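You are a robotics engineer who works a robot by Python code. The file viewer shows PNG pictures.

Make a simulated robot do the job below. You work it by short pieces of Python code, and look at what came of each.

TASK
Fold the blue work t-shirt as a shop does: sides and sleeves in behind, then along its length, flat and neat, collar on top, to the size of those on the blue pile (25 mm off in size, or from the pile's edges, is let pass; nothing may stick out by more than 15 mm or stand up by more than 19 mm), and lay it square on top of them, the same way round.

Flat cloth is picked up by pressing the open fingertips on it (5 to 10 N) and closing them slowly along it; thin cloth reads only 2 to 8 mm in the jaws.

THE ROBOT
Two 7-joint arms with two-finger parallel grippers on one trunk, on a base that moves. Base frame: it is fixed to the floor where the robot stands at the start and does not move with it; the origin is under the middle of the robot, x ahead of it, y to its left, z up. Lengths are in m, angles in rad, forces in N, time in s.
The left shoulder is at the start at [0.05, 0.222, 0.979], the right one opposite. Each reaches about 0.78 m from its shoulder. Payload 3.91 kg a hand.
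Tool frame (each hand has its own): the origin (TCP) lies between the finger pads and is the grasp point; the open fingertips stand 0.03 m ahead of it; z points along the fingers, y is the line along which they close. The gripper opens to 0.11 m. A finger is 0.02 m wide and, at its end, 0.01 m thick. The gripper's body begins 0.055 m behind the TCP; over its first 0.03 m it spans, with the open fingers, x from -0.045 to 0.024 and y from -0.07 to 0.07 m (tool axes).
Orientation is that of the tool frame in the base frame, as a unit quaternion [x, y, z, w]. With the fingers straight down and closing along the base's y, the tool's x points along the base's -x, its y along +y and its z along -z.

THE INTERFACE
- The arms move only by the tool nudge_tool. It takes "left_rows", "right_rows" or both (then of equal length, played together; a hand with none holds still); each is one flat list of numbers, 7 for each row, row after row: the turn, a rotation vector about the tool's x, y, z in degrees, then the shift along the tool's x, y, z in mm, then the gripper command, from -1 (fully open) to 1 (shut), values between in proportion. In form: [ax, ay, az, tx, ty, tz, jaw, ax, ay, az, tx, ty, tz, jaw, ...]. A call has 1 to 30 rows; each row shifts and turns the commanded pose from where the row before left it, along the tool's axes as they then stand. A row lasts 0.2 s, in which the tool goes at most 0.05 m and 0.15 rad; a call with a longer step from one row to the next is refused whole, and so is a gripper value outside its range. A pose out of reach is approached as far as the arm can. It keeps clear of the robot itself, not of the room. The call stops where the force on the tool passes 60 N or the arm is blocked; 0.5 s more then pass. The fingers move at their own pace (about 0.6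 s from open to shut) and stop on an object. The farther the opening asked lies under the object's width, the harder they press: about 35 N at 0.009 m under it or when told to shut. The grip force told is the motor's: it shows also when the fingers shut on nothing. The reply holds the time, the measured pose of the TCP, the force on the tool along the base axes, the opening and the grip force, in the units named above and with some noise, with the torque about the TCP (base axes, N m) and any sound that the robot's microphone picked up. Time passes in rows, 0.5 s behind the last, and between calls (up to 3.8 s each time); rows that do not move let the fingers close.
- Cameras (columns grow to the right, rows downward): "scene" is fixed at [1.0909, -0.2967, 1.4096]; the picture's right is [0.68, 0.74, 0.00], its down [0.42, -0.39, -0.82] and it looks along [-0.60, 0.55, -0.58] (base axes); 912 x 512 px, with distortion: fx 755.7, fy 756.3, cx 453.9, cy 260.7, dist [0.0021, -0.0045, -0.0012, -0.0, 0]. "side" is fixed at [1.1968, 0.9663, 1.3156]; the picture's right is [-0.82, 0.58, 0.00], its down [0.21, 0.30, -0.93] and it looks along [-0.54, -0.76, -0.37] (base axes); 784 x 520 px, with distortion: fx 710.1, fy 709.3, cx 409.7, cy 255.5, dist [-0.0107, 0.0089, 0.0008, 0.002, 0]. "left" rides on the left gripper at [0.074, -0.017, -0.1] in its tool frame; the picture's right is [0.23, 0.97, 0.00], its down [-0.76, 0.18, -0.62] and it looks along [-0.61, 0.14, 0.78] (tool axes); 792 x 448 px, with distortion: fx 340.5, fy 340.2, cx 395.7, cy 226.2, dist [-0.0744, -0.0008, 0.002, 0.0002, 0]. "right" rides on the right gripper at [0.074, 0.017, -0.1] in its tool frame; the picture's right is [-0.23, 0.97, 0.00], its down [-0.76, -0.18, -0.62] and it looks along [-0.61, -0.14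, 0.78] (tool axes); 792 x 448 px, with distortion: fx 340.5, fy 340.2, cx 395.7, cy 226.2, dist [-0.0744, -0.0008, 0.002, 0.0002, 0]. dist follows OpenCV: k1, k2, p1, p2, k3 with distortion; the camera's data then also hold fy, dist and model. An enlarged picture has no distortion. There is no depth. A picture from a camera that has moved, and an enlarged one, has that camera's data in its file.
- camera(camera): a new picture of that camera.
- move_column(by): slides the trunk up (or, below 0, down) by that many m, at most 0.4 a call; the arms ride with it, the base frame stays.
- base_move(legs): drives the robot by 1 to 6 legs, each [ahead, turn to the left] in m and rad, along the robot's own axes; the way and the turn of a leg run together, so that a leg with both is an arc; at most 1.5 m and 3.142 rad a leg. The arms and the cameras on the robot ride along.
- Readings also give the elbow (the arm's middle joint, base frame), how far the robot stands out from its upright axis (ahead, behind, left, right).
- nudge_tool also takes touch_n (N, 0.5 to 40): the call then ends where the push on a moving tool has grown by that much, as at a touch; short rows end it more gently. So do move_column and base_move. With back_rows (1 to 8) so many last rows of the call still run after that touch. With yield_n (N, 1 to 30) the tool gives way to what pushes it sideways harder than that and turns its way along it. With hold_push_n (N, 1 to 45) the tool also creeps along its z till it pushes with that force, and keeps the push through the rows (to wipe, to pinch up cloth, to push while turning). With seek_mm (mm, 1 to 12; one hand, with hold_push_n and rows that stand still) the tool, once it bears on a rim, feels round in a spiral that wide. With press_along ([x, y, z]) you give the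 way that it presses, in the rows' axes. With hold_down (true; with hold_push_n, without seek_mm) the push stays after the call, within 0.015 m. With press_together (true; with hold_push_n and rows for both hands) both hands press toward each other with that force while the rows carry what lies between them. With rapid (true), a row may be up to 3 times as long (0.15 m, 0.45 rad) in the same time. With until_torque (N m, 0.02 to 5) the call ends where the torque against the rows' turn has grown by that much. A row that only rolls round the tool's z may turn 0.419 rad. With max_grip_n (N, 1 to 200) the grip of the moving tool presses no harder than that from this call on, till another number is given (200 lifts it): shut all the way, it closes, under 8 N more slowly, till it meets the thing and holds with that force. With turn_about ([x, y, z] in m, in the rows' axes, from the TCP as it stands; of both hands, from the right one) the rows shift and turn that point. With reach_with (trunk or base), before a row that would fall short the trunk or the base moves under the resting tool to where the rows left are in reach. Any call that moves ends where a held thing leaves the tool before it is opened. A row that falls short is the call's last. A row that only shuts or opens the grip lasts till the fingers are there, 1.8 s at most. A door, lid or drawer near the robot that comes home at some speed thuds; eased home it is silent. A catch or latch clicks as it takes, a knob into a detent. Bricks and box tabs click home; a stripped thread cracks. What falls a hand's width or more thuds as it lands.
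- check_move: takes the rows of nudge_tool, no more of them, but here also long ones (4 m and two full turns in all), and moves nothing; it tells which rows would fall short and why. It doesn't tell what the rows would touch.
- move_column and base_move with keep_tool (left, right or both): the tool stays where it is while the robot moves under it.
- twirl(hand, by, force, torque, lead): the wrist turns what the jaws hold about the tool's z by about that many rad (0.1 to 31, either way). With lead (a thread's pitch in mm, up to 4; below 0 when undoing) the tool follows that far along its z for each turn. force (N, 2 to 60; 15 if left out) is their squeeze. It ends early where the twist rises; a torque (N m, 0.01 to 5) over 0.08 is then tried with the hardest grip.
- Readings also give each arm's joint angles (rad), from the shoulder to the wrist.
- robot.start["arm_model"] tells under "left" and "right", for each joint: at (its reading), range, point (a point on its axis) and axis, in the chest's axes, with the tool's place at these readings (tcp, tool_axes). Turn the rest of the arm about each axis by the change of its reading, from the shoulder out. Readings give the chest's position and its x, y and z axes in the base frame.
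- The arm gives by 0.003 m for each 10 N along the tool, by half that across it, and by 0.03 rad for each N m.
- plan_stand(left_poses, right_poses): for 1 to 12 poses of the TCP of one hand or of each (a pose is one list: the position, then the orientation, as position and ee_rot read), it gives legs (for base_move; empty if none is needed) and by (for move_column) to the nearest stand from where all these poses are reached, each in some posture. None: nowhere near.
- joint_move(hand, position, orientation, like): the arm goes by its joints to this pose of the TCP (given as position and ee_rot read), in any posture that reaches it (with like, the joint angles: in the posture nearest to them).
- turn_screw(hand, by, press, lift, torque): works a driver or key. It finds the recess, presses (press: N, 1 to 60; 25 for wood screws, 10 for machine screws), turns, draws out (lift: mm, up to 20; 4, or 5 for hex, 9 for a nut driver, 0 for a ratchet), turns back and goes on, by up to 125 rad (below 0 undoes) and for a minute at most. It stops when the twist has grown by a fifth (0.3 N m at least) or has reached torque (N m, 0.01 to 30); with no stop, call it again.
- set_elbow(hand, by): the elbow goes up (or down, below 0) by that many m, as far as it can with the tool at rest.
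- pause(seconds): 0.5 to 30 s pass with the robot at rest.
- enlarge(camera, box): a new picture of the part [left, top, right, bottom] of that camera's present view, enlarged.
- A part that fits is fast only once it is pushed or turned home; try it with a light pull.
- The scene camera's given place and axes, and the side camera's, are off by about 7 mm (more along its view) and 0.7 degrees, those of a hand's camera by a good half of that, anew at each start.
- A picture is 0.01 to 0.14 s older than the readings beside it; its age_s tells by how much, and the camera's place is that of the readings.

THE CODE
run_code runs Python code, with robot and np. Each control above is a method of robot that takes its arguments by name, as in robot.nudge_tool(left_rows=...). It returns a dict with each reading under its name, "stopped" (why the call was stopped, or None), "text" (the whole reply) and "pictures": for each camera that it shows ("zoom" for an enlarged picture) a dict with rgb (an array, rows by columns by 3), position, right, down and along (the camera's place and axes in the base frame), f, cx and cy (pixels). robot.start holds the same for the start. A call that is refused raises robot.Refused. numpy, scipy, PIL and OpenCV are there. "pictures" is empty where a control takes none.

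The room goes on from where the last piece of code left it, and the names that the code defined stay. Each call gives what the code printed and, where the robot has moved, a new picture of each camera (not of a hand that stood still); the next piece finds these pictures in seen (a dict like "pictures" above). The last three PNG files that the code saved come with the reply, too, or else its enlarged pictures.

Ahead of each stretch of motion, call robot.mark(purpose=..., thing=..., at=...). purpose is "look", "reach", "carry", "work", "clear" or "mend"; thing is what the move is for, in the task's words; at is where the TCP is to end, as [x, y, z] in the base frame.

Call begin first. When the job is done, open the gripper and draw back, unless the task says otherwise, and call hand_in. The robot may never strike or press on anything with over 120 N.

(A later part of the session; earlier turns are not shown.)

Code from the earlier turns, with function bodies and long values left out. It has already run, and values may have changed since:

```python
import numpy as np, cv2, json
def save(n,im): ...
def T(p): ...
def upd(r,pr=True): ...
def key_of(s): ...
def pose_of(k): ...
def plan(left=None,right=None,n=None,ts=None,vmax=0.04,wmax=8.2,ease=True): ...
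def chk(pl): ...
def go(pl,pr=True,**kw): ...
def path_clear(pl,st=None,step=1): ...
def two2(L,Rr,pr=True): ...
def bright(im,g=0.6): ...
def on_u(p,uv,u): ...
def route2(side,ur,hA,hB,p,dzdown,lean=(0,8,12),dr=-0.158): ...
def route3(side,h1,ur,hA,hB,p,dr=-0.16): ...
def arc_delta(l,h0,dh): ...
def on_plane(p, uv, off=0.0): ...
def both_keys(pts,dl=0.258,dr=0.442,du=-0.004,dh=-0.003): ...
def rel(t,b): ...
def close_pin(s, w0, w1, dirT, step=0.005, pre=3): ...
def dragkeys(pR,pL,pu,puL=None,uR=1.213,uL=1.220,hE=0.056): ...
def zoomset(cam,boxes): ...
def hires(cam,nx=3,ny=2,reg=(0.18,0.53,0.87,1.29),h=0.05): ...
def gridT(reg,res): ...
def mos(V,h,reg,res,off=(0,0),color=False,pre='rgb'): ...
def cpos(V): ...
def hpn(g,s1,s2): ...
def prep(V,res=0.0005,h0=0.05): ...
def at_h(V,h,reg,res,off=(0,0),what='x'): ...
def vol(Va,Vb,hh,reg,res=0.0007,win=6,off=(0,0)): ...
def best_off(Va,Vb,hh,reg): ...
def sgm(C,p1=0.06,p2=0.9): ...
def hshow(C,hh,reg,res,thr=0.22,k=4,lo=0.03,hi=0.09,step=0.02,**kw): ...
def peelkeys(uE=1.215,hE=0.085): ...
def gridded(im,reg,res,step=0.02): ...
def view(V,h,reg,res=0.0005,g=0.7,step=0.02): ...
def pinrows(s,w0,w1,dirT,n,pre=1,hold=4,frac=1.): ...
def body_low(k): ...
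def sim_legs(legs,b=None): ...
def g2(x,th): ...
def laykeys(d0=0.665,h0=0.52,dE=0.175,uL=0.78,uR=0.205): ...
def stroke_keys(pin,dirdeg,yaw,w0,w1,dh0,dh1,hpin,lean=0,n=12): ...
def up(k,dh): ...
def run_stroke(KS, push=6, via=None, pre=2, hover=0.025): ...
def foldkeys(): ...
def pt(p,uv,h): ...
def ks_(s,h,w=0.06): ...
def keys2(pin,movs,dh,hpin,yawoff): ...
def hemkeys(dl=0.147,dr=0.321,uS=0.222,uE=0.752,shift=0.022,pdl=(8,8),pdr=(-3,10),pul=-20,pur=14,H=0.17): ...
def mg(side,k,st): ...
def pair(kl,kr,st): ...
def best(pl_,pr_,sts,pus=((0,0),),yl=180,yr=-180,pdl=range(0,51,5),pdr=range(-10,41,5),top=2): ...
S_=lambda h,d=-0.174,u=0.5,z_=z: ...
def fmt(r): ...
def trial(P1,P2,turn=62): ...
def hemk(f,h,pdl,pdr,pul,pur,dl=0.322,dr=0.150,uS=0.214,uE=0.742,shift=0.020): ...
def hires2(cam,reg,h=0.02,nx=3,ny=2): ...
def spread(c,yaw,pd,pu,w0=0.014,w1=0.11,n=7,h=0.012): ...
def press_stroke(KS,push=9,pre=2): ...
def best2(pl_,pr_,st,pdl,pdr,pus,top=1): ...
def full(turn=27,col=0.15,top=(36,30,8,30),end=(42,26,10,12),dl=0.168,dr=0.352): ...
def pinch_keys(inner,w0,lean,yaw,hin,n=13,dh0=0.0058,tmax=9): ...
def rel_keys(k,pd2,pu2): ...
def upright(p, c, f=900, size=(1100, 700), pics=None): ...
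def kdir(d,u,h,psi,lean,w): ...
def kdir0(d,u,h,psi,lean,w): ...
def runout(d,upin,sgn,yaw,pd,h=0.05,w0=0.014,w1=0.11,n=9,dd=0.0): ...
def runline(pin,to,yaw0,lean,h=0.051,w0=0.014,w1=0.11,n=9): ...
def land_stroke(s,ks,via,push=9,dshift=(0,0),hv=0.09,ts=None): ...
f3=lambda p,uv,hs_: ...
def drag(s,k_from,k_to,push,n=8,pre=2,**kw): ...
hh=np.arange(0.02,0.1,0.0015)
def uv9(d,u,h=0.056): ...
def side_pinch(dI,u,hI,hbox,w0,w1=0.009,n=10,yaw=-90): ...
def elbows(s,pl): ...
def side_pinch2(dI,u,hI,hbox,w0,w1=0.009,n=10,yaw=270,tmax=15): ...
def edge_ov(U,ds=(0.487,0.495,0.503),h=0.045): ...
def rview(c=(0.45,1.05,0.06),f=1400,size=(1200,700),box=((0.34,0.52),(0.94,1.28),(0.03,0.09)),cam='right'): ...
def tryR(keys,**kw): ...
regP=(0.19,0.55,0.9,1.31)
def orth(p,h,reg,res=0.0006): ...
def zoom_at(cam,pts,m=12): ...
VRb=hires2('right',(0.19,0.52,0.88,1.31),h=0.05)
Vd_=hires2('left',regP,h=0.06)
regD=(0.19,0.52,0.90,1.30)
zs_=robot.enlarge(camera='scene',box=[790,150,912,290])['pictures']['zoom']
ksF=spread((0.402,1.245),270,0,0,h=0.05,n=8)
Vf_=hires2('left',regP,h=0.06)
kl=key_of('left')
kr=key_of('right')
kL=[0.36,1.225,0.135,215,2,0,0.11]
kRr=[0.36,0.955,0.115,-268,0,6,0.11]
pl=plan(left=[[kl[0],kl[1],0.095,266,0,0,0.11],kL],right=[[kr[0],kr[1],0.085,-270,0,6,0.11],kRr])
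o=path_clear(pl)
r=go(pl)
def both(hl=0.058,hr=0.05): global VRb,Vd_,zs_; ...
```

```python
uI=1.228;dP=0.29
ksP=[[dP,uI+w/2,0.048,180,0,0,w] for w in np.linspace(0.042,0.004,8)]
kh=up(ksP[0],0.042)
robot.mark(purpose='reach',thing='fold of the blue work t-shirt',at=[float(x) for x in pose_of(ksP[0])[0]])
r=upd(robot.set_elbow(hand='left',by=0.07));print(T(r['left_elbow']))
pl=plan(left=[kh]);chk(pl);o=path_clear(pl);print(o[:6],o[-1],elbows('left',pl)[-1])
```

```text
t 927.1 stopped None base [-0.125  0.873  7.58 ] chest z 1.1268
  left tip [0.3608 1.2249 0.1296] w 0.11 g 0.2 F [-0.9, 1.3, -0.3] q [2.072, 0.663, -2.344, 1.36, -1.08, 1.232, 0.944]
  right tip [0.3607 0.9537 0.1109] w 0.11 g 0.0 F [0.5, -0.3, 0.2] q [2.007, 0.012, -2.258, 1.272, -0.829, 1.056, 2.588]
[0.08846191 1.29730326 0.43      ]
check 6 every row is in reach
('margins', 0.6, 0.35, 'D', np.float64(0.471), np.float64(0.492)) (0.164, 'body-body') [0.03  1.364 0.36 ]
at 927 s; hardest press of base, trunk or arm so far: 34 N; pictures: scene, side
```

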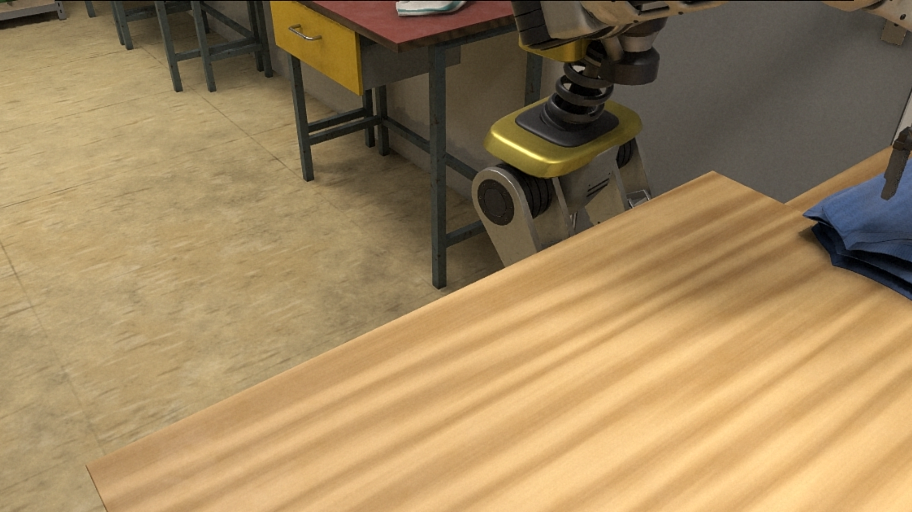

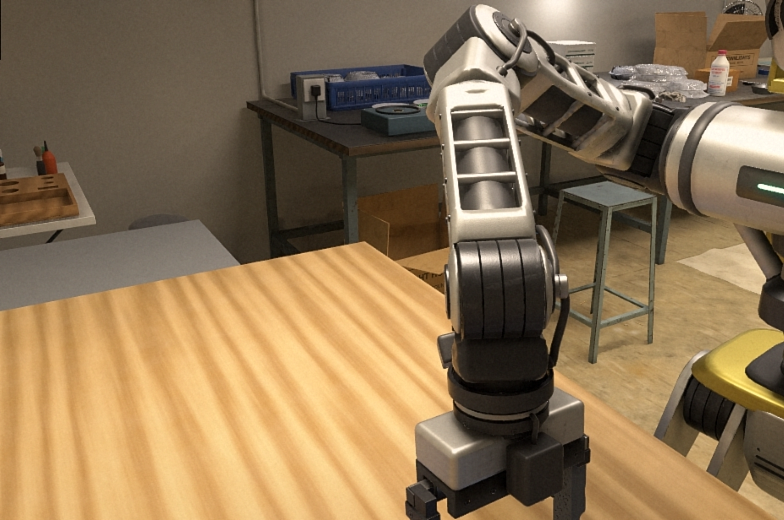

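```python
r=go(pl);print(T(r['left_elbow']))
Vg_=hires2('left',(0.19,0.40,1.1,1.31),h=0.055)
regN=(0.19,0.40,1.10,1.31)
save('o.png',gridded(bright(mos(Vg_,0.053,regN,0.0003).astype(np.uint8)),regN,0.0003));print(T(Vg_['base']['position']))
```

```text
t 928.8 stopped None base [-0.125  0.873  7.58 ] chest z 1.1281
  left tip [0.2902 1.2492 0.0899] w 0.0425 g 0.0 F [-0.2, 0.6, -0.7] q [1.967, 0.97, -2.176, 1.656, -1.361, 1.285, 0.457]
  right tip [0.3608 0.9538 0.1113] w 0.11 g 0.1 F [0.6, -0.2, -0.3] q [2.005, 0.012, -2.258, 1.272, -0.831, 1.054, 2.588]
[0.03269426 1.35525988 0.387     ]
[0.36335658 1.2684287  0.2203    ]
at 929 s; hardest press of base, trunk or arm so far: 34 N; pictures: scene, left, side, o.png
```

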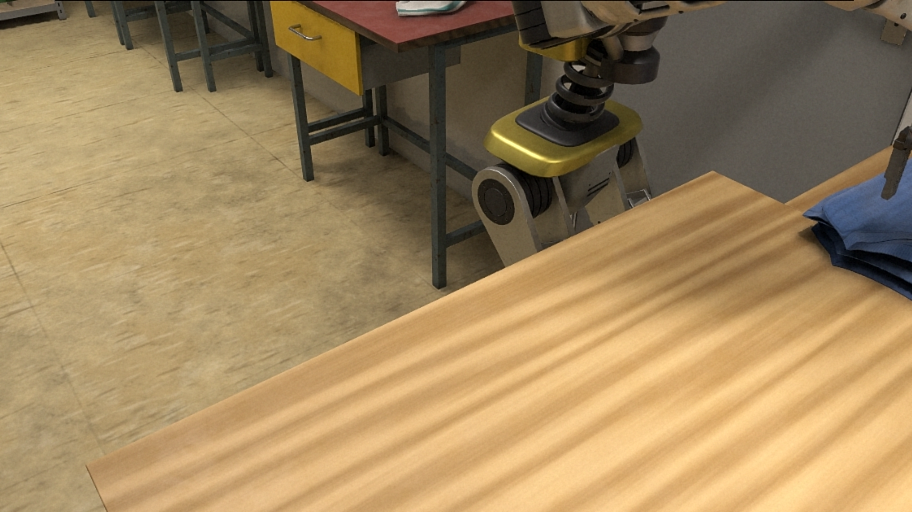

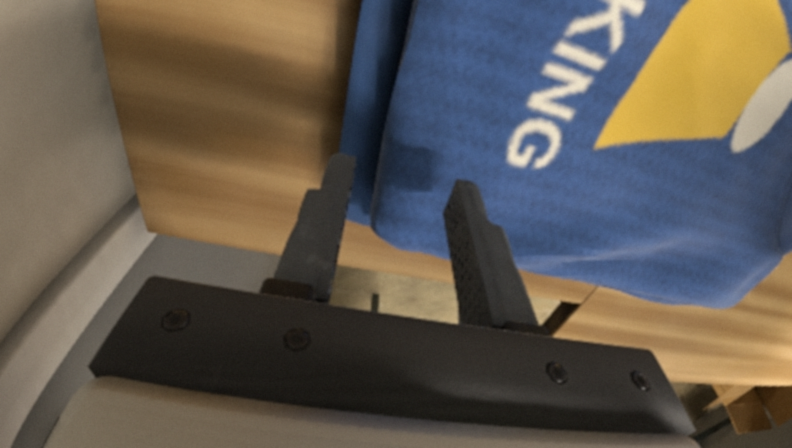

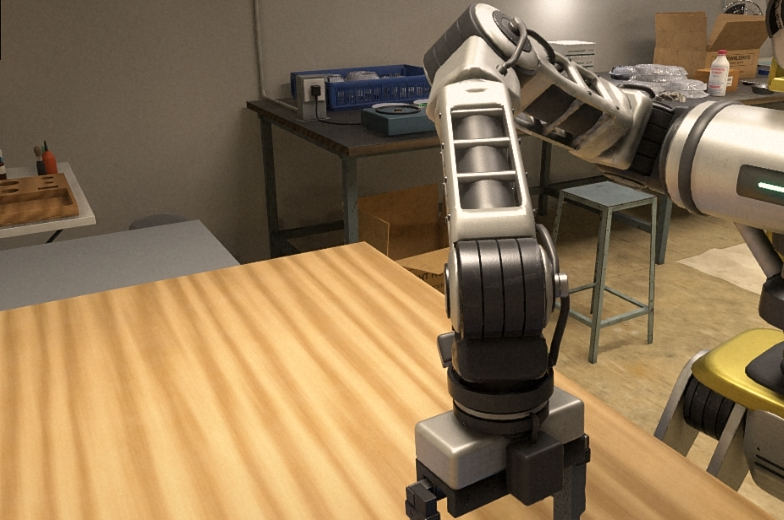

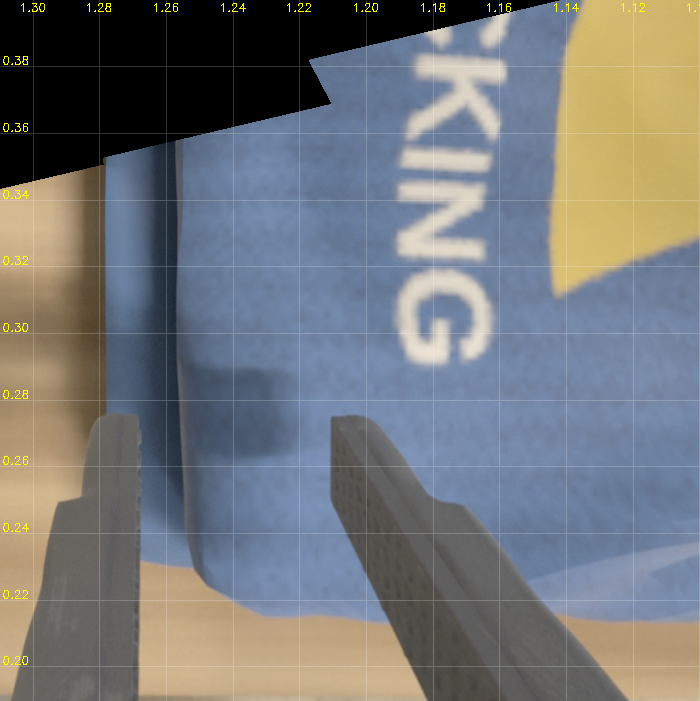

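```python
robot.mark(purpose='reach',thing='fold of the blue work t-shirt',at=[float(x) for x in pose_of(ksP[-1])[0]])
r=press_stroke({'left':ksP},push=6,pre=2);print(T(r['left_elbow']))
z=robot.enlarge(camera='left',box=[270,60,540,260])['pictures']['zoom'];save('z.png',bright(z['rgb']))
```

```text
t 932.4 stopped None base [-0.125  0.873  7.58 ] chest z 1.1275
  left tip [0.2899 1.2321 0.047 ] w 0.0068 g 10.1 F [0.5, 4.7, 5.7] q [1.841, 0.941, -2.143, 1.677, -1.454, 1.206, 0.538]
  right tip [0.3604 0.9539 0.1114] w 0.11 g 0.0 F [0.3, 0.1, -0.4] q [2.005, 0.012, -2.258, 1.272, -0.829, 1.054, 2.588]
[0.04611103 1.35151952 0.367     ]
at 932 s; hardest press of base, trunk or arm so far: 34 N; pictures: scene, left, side, z.png
```

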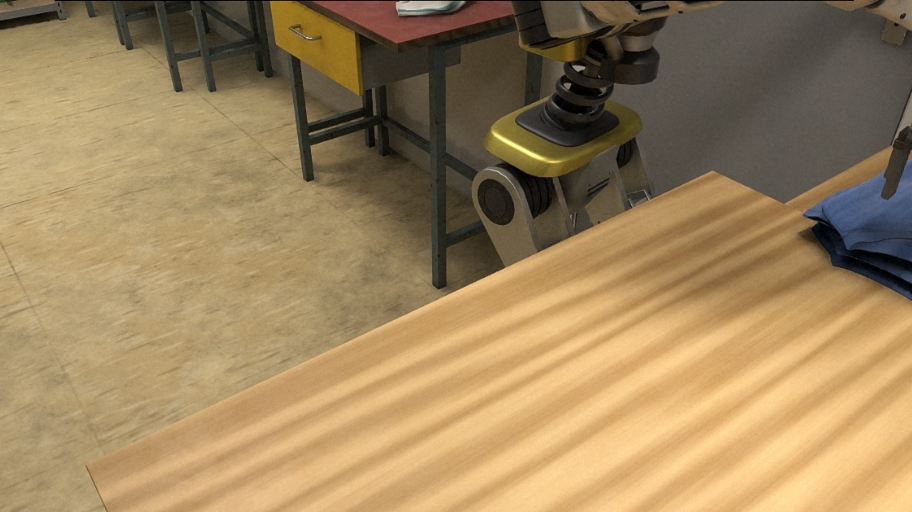

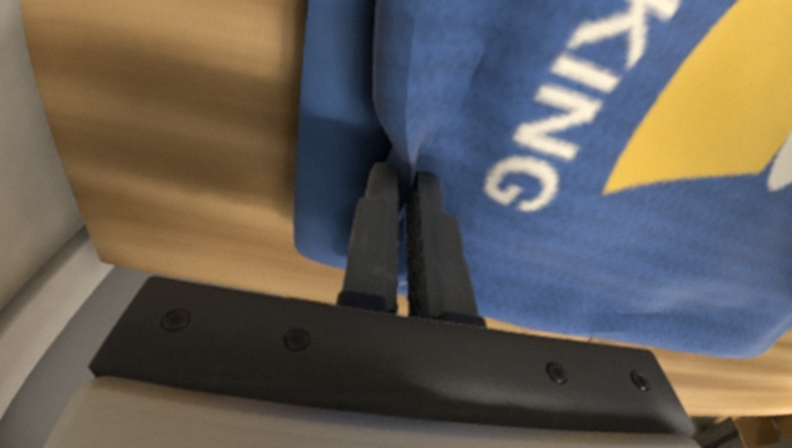

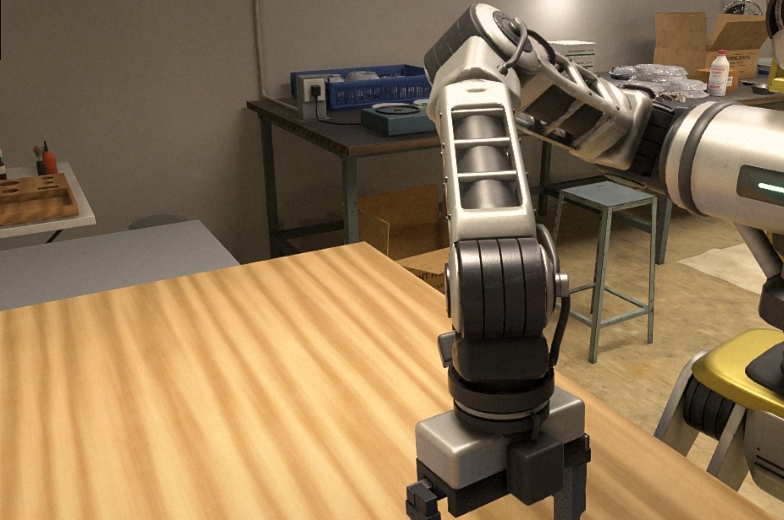

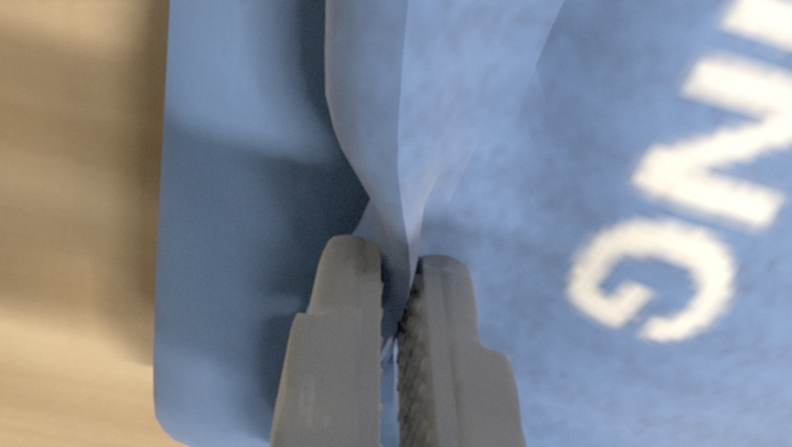

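```python
kc=key_of('left')
k1=[kc[0],kc[1]+0.001,0.056,180,0,0,0.0];k2=[kc[0],kc[1]+0.026,0.056,180,0,0,0.0]
pl=plan(left=[k1,k2],n=9)
robot.mark(purpose='work',thing='draw the blue work t-shirt square onto the pile',at=[float(x) for x in pose_of(k2)[0]])
r=go(pl);print(T(r['left_elbow']))
both()
```

```text
t 934.5 stopped None base [-0.125  0.873  7.58 ] chest z 1.1275
  left tip [0.2894 1.2557 0.0532] w 0.0047 g 25.4 F [-0.4, -0.3, 0.0] q [1.845, 0.984, -2.129, 1.632, -1.426, 1.237, 0.445]
  right tip [0.3607 0.9538 0.1113] w 0.11 g 0.0 F [0.4, 0.0, -0.4] q [2.005, 0.012, -2.258, 1.272, -0.829, 1.056, 2.588]
[0.03549035 1.35753626 0.365     ]
cams [0.363 1.275 0.183] [0.346 0.868 0.234]
at 935 s; hardest press of base, trunk or arm so far: 34 N; pictures: scene, left, side, o.png, s.png
```

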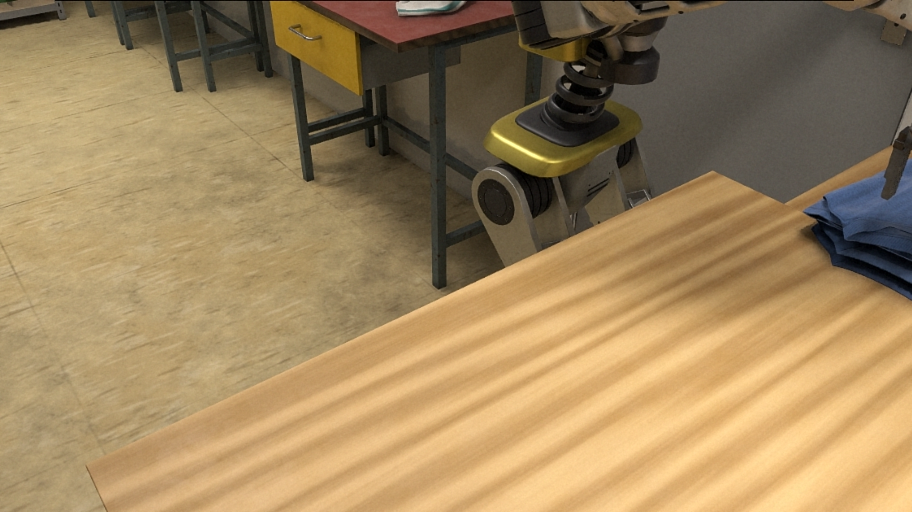

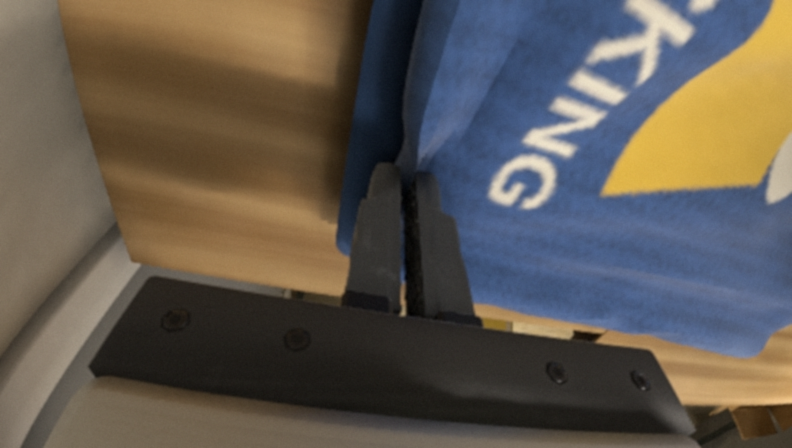

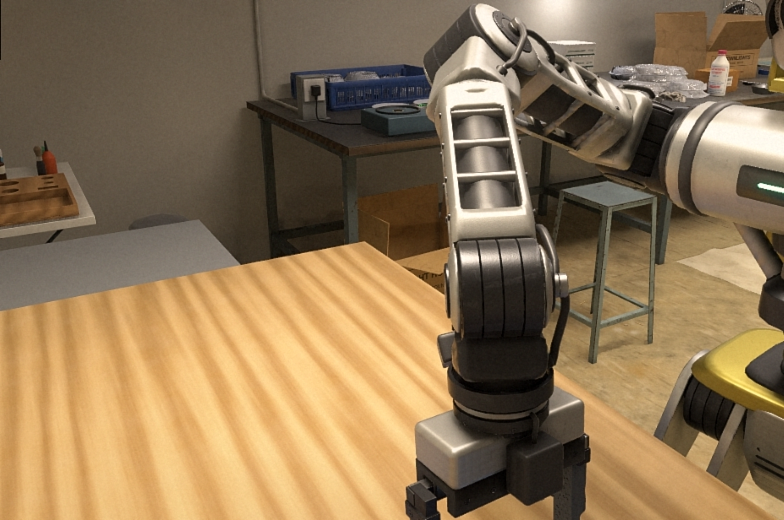

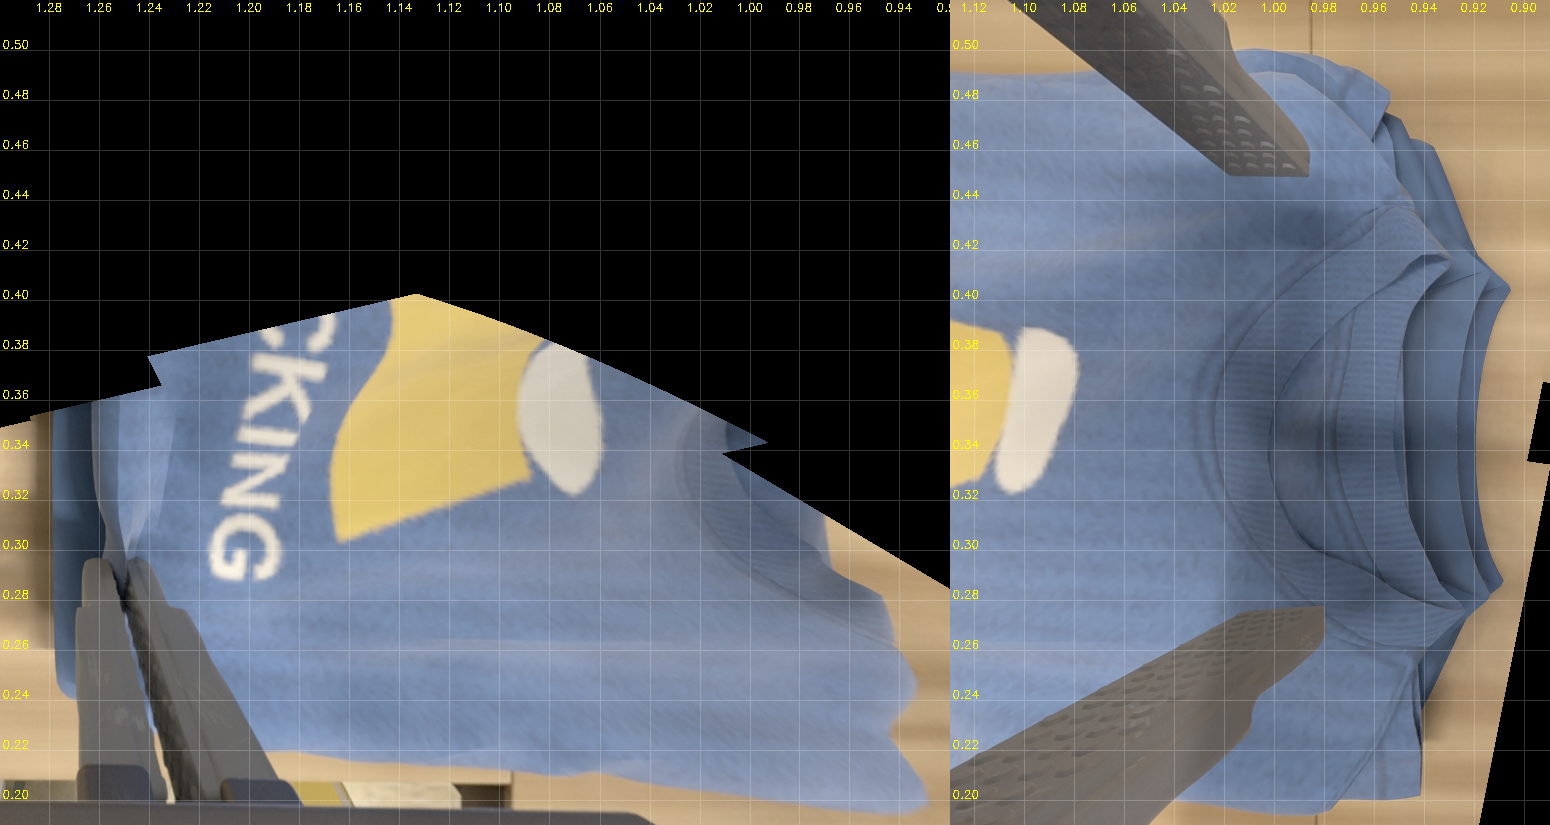

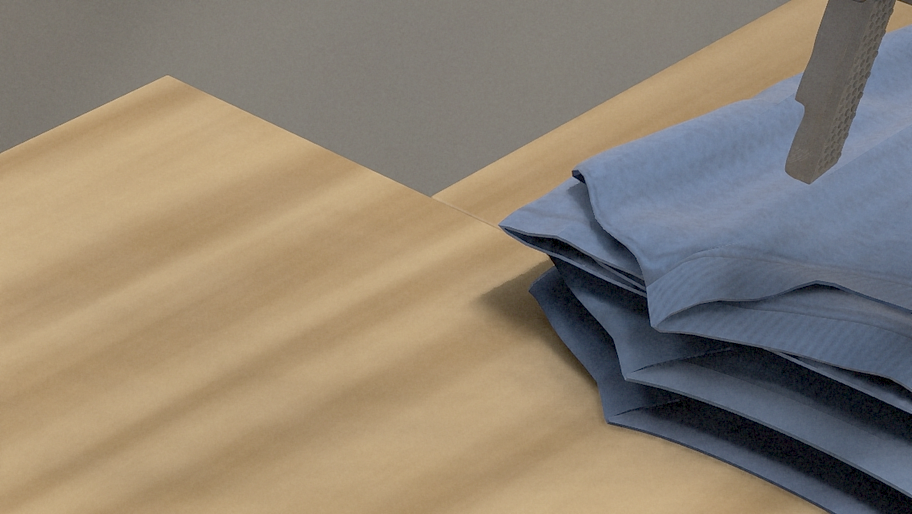

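```python
kc=key_of('left');uI=kc[1]-0.0025
ks=[[kc[0],kc[1],0.0505,180,0,0,0.0],[kc[0],uI+0.02,0.0505,180,0,0,0.04],[kc[0],uI+0.018,0.092,180,0,0,0.045],[0.29,1.205,0.098,180,0,0,0.014]]
pl=plan(left=ks,n=14);print(np.round(np.array(pl['keys']['left'])[:,[1,2,6]],3).tolist())
robot.mark(purpose='clear',thing='fold of the blue work t-shirt',at=[float(x) for x in pose_of(ks[-1])[0]])
r=go(pl);print(T(r['left_elbow']))
both()
```

```text
[[1.256, 0.053, 0.0], [1.256, 0.052, 0.0], [1.256, 0.051, 0.0], [1.256, 0.051, 0.0], [1.259, 0.05, 0.007], [1.268, 0.05, 0.027], [1.273, 0.05, 0.04], [1.273, 0.062, 0.043], [1.272, 0.083, 0.045], [1.271, 0.093, 0.045], [1.26, 0.095, 0.04], [1.241, 0.097, 0.031], [1.221, 0.098, 0.022], [1.205, 0.098, 0.014]]
t 937.8 stopped None base [-0.125  0.873  7.58 ] chest z 1.1281
  left tip [0.2905 1.2053 0.0981] w 0.0139 g 0.1 F [-0.9, 2.3, -0.8] q [1.932, 0.911, -2.091, 1.724, -1.388, 1.319, 0.602]
  right tip [0.3607 0.9538 0.1112] w 0.11 g 0.1 F [0.3, 0.1, -0.3] q [2.005, 0.012, -2.258, 1.272, -0.831, 1.054, 2.588]
[0.04867286 1.34573705 0.387     ]
cams [0.364 1.223 0.229] [0.346 0.868 0.234]
at 938 s; hardest press of base, trunk or arm so far: 34 N; pictures: scene, left, side, o.png, s.png
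```

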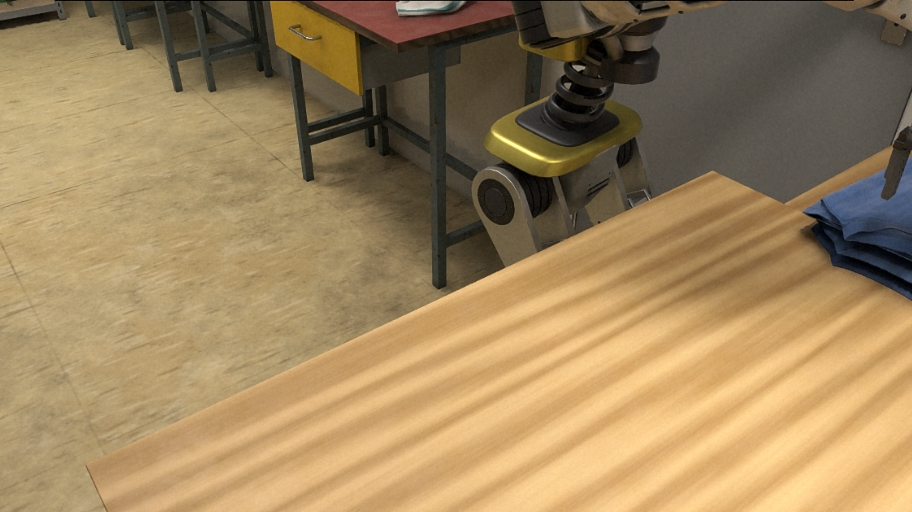

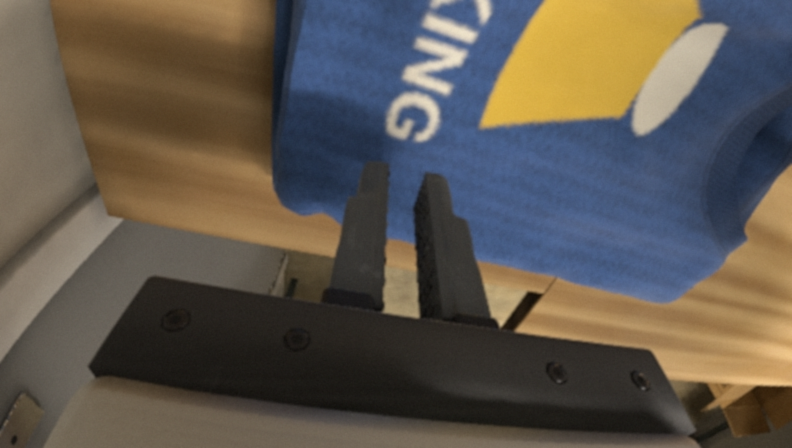

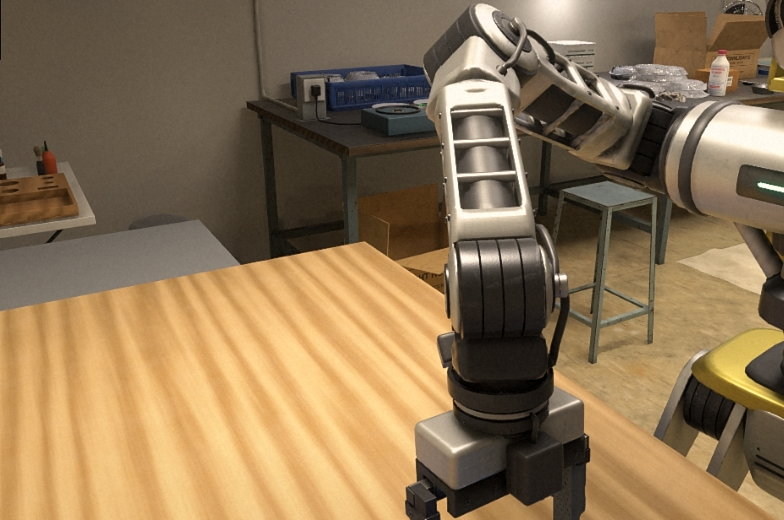

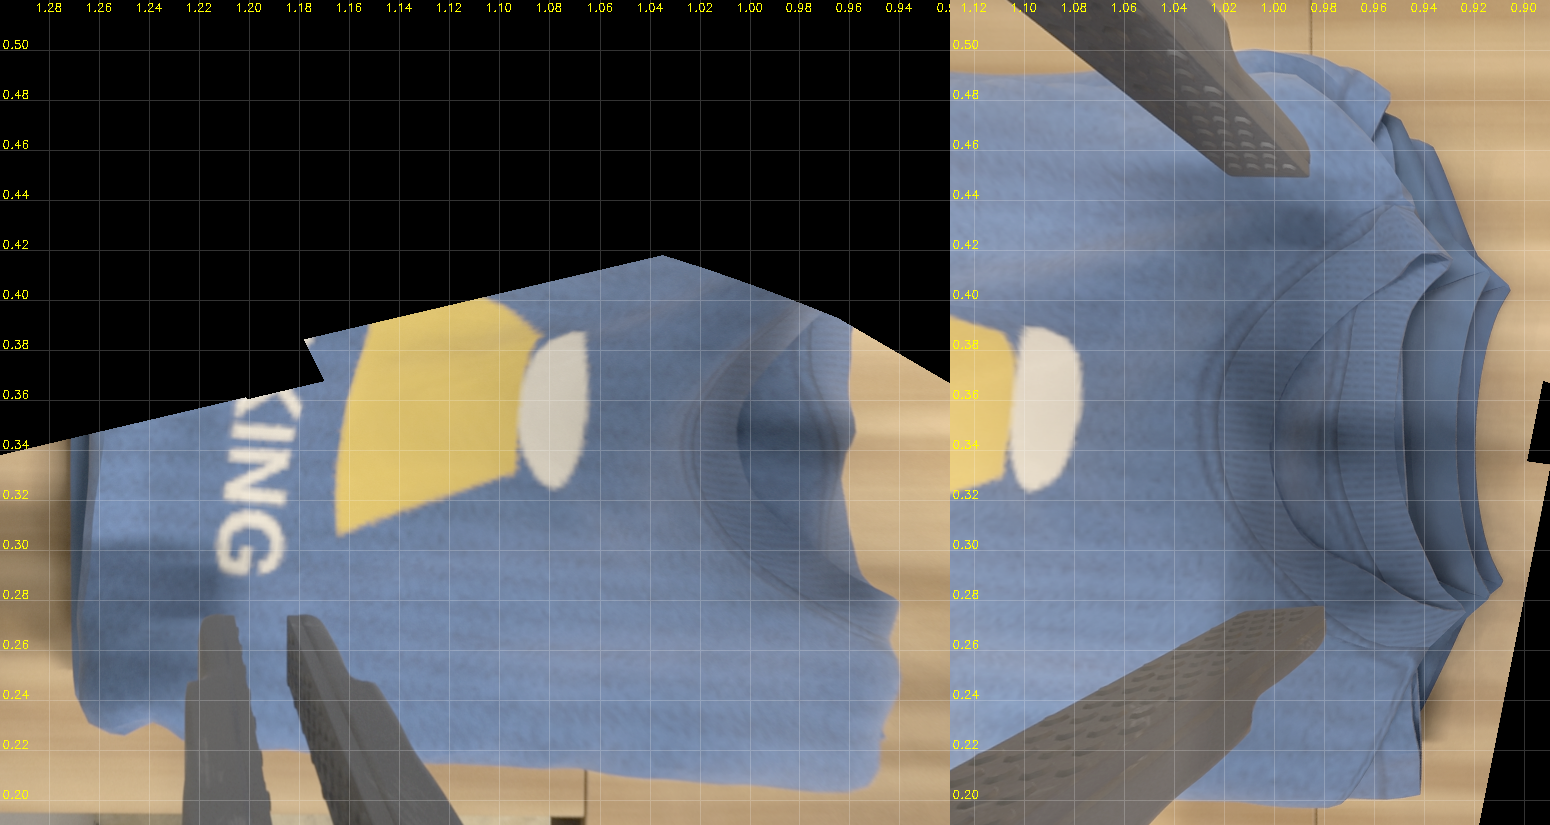

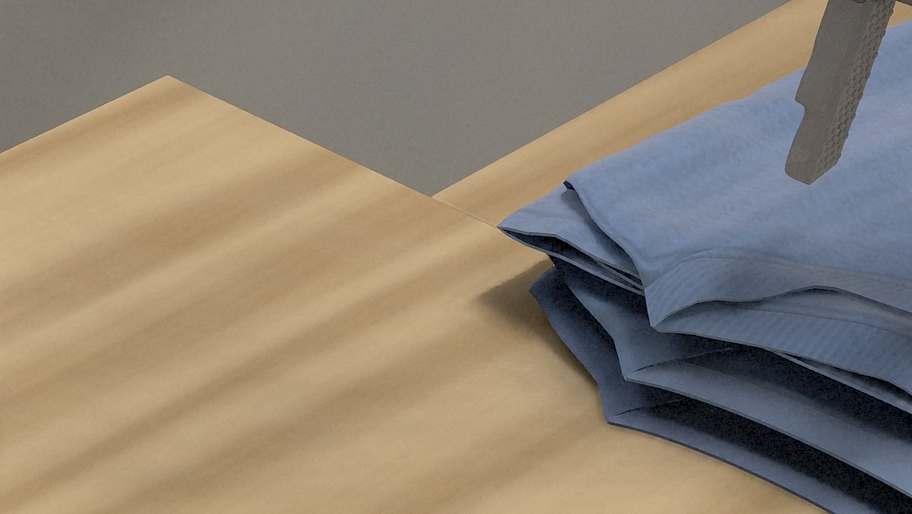

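```python
ksG=runout(0.29,1.188,1,180,0,h=0.05,w0=0.014,w1=0.078,n=7)
robot.mark(purpose='work',thing='press the fold of the blue work t-shirt flat',at=[float(x) for x in pose_of(ksG[-1])[0]])
r=press_stroke({'left':ksG},push=10);print(T(r['left_elbow']))
Vg_=hires2('left',(0.19,0.40,1.1,1.31),h=0.055)
save('o.png',gridded(bright(mos(Vg_,0.05,regN,0.0003).astype(np.uint8)),regN,0.0003));print(T(Vg_['base']['position']))
```

```text
t 941.4 stopped None base [-0.125  0.873  7.58 ] chest z 1.1281
  left tip [0.2906 1.2286 0.0464] w 0.0775 g 0.1 F [-0.5, -2.3, 8.8] q [1.812, 0.946, -2.107, 1.663, -1.442, 1.215, 0.52]
  right tip [0.3603 0.9533 0.1115] w 0.11 g 0.0 F [0.3, 0.1, -0.6] q [2.005, 0.012, -2.258, 1.272, -0.831, 1.054, 2.588]
[0.04611103 1.35151952 0.362     ]
[0.36364782 1.24856629 0.1766    ]
at 942 s; hardest press of base, trunk or arm so far: 34 N; pictures: scene, left, side, o.png
```

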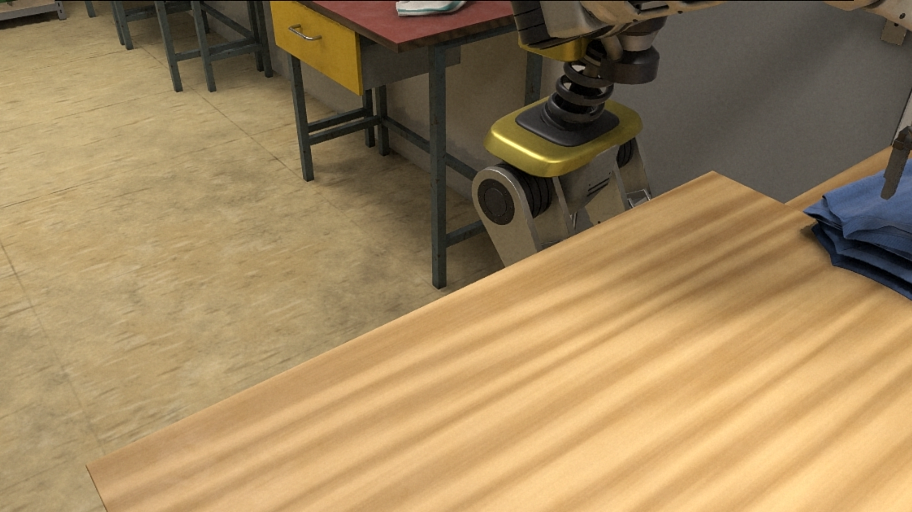

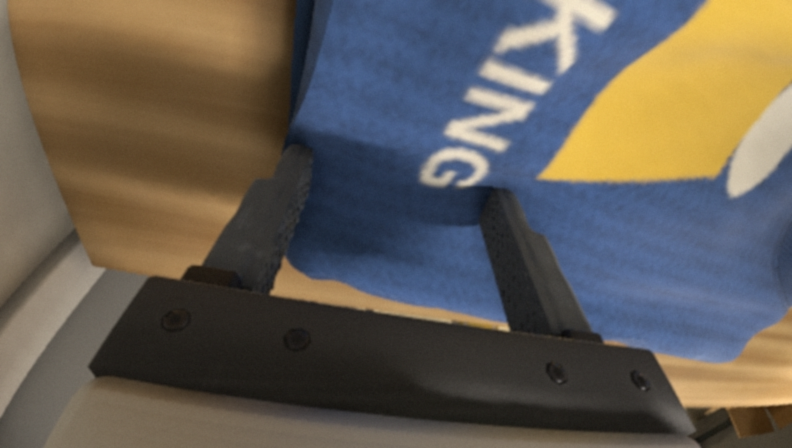

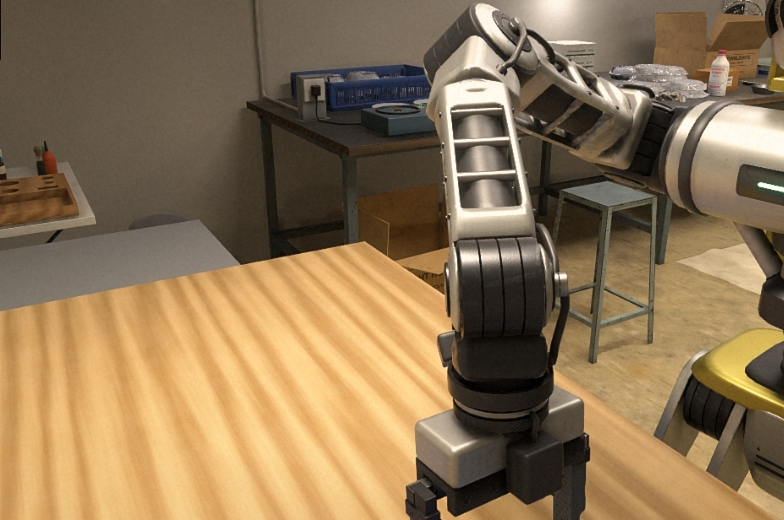

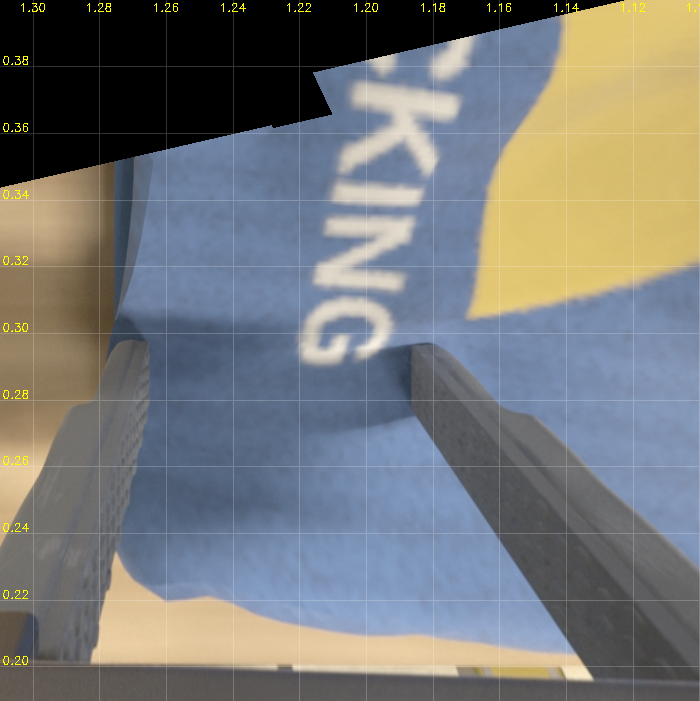

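```python
kc=key_of('left');k2=[0.335,1.18,0.172,180,4,0,0.11]
pl=plan(left=[[kc[0],kc[1],0.085,180,0,0,0.08],k2]);chk(pl);o=path_clear(pl);print(o[:6],o[-1])
robot.mark(purpose='clear',thing='fold of the blue work t-shirt',at=[float(x) for x in pose_of(k2)[0]])
r=go(pl,pr=False)
Vb=hires2('left',regP,h=0.06)
k1=[0.43,1.18,0.172,180,6,0,0.11]
pl=plan(left=[k1]);chk(pl);o=path_clear(pl);print(o[:6],o[-1])
robot.mark(purpose='look',thing='flatness of the blue work t-shirt',at=[float(x) for x in pose_of(k1)[0]])
r=go(pl)
Va=hires2('left',regP,h=0.06)
reg=(0.19,0.52,0.92,1.30)
prep(Va,h0=0.06);prep(Vb,h0=0.06);off,_=best_off(Va,Vb,hh[::2],reg);print(off)
C=vol(Va,Vb,hh,reg,off=off);im,Hm,S=hshow(C,hh,reg,0.0007);save('h.png',im)
save('o.png',gridded(bright(mos(Va,0.06,reg,0.0004).astype(np.uint8)),reg,0.0004))
save('o2.png',gridded(bright(mos(Vb,0.06,reg,0.0004).astype(np.uint8)),reg,0.0004))
```

```text
check 7 every row is in reach
('margins', 0.54, 0.35, 'D', np.float64(0.437), np.float64(0.491)) (0.126, 'body-body')
check 3 every row is in reach
('margins', 0.86, 0.65, 'D', np.float64(0.522), np.float64(0.492)) (0.121, 'body-flange')
t 947.0 stopped None base [-0.125  0.873  7.58 ] chest z 1.1282
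  left tip [0.4305 1.1797 0.1718] w 0.11 g 0.0 F [-0.9, 0.6, -0.2] q [1.868, 0.52, -1.929, 1.07, -1.292, 1.422, 0.367]
  right tip [0.3606 0.954  0.1114] w 0.11 g 0.0 F [-0.5, -0.3, -0.7] q [2.005, 0.012, -2.258, 1.274, -0.831, 1.054, 2.588]
[-0.000022   -0.00074968]
at 947 s; hardest press of base, trunk or arm so far: 34 N; pictures: scene, left, side, h.png, o.png, o2.png
```

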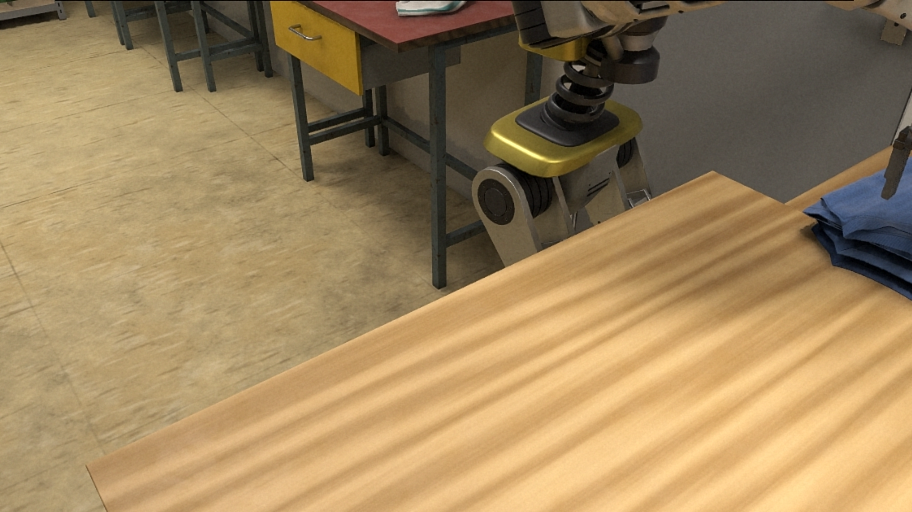

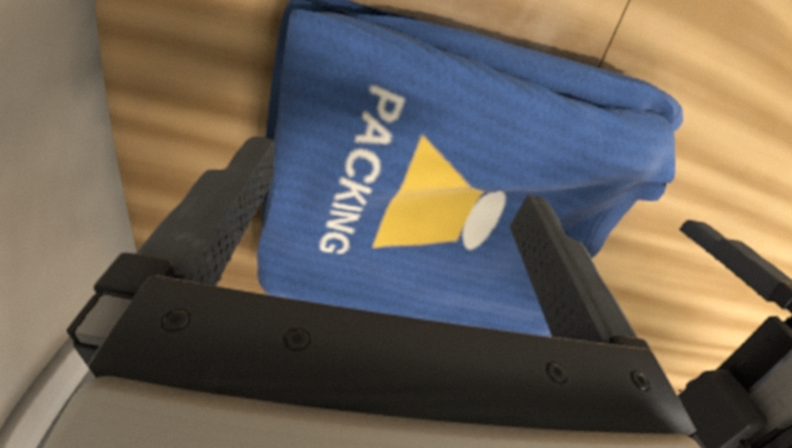

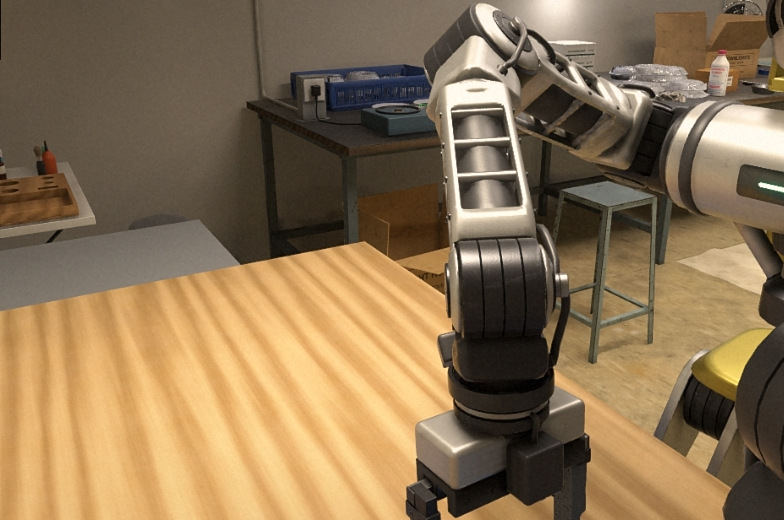

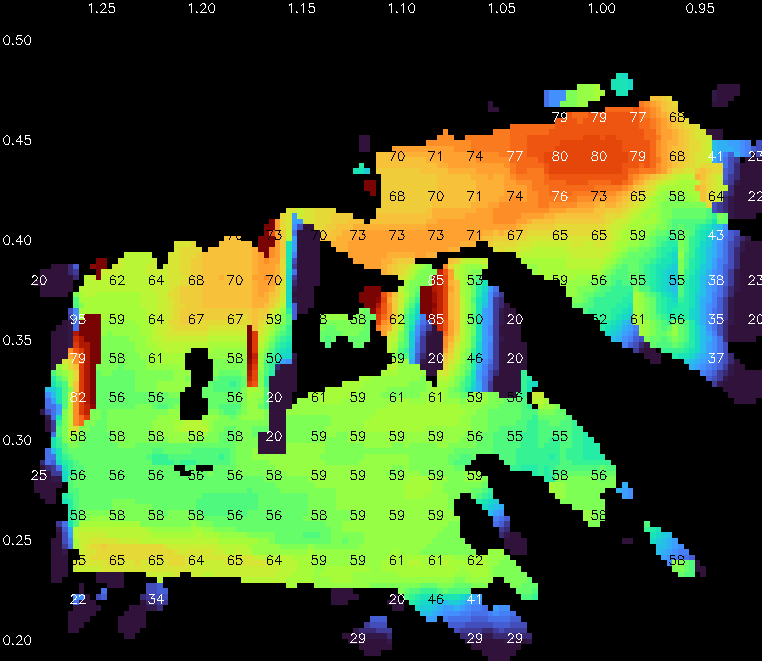

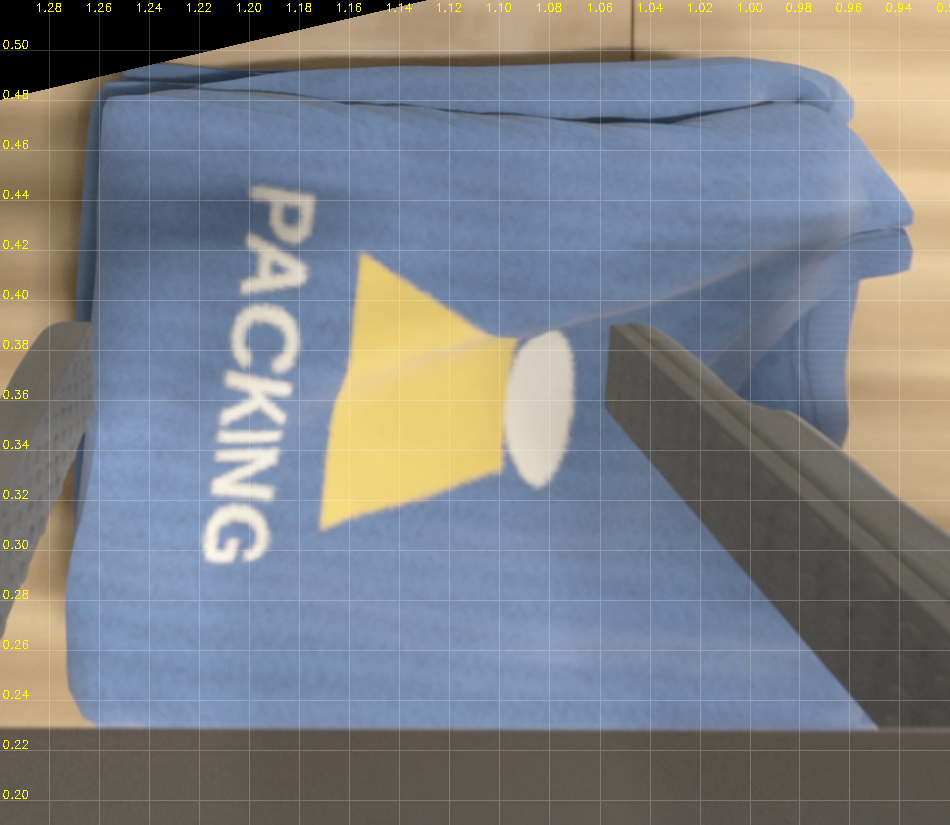

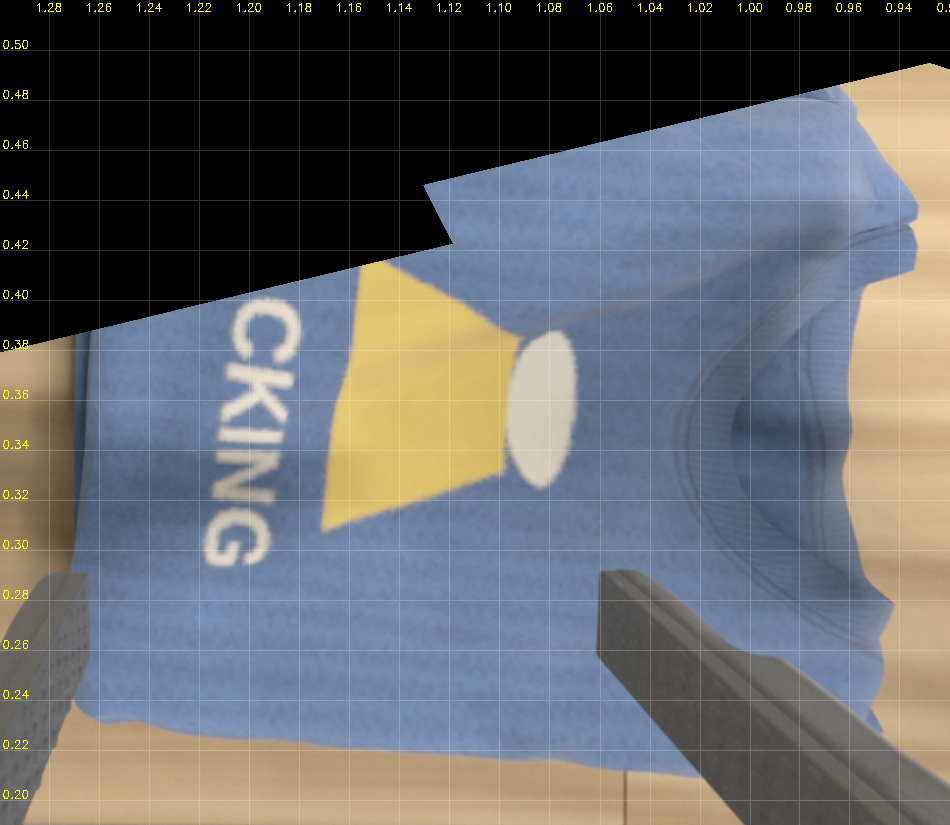

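```python
uI=1.233;dP=0.44
ksP=[[dP,uI+w/2,0.048,180,2,0,w] for w in np.linspace(0.042,0.004,8)]
kh=up(ksP[0],0.04);kE=[dP,uI+0.026,0.055,180,2,0,0]
pl=plan(left=[kh,ksP[0],kE]);chk(pl);o=path_clear(pl);print(o[:6],o[-1])
robot.mark(purpose='reach',thing='fold of the blue work t-shirt',at=[float(x) for x in pose_of(ksP[-1])[0]])
r=land_stroke('left',ksP,[],push=6,hv=0.088);print(T(r['left_elbow']))
z=robot.enlarge(camera='left',box=[270,60,540,260])['pictures']['zoom'];save('z.png',bright(z['rgb']))
```

```text
check 9 every row is in reach
('margins', 0.64, 0.35, 'D', np.float64(0.563), np.float64(0.492)) (0.139, 'body-body')
t 952.6 stopped None base [-0.125  0.873  7.58 ] chest z 1.1282
  left tip [0.4405 1.2367 0.0474] w 0.0062 g 8.2 F [0.2, 5.1, 6.1] q [1.592, 0.464, -1.934, 0.75, -1.304, 1.307, 0.122]
  right tip [0.3604 0.9538 0.1115] w 0.11 g 0.1 F [0.6, 0.0, -0.8] q [2.005, 0.012, -2.258, 1.272, -0.831, 1.054, 2.588]
[0.15024628 1.24996732 0.326     ]
at 953 s; hardest press of base, trunk or arm so far: 34 N; pictures: scene, left, side, z.png
```

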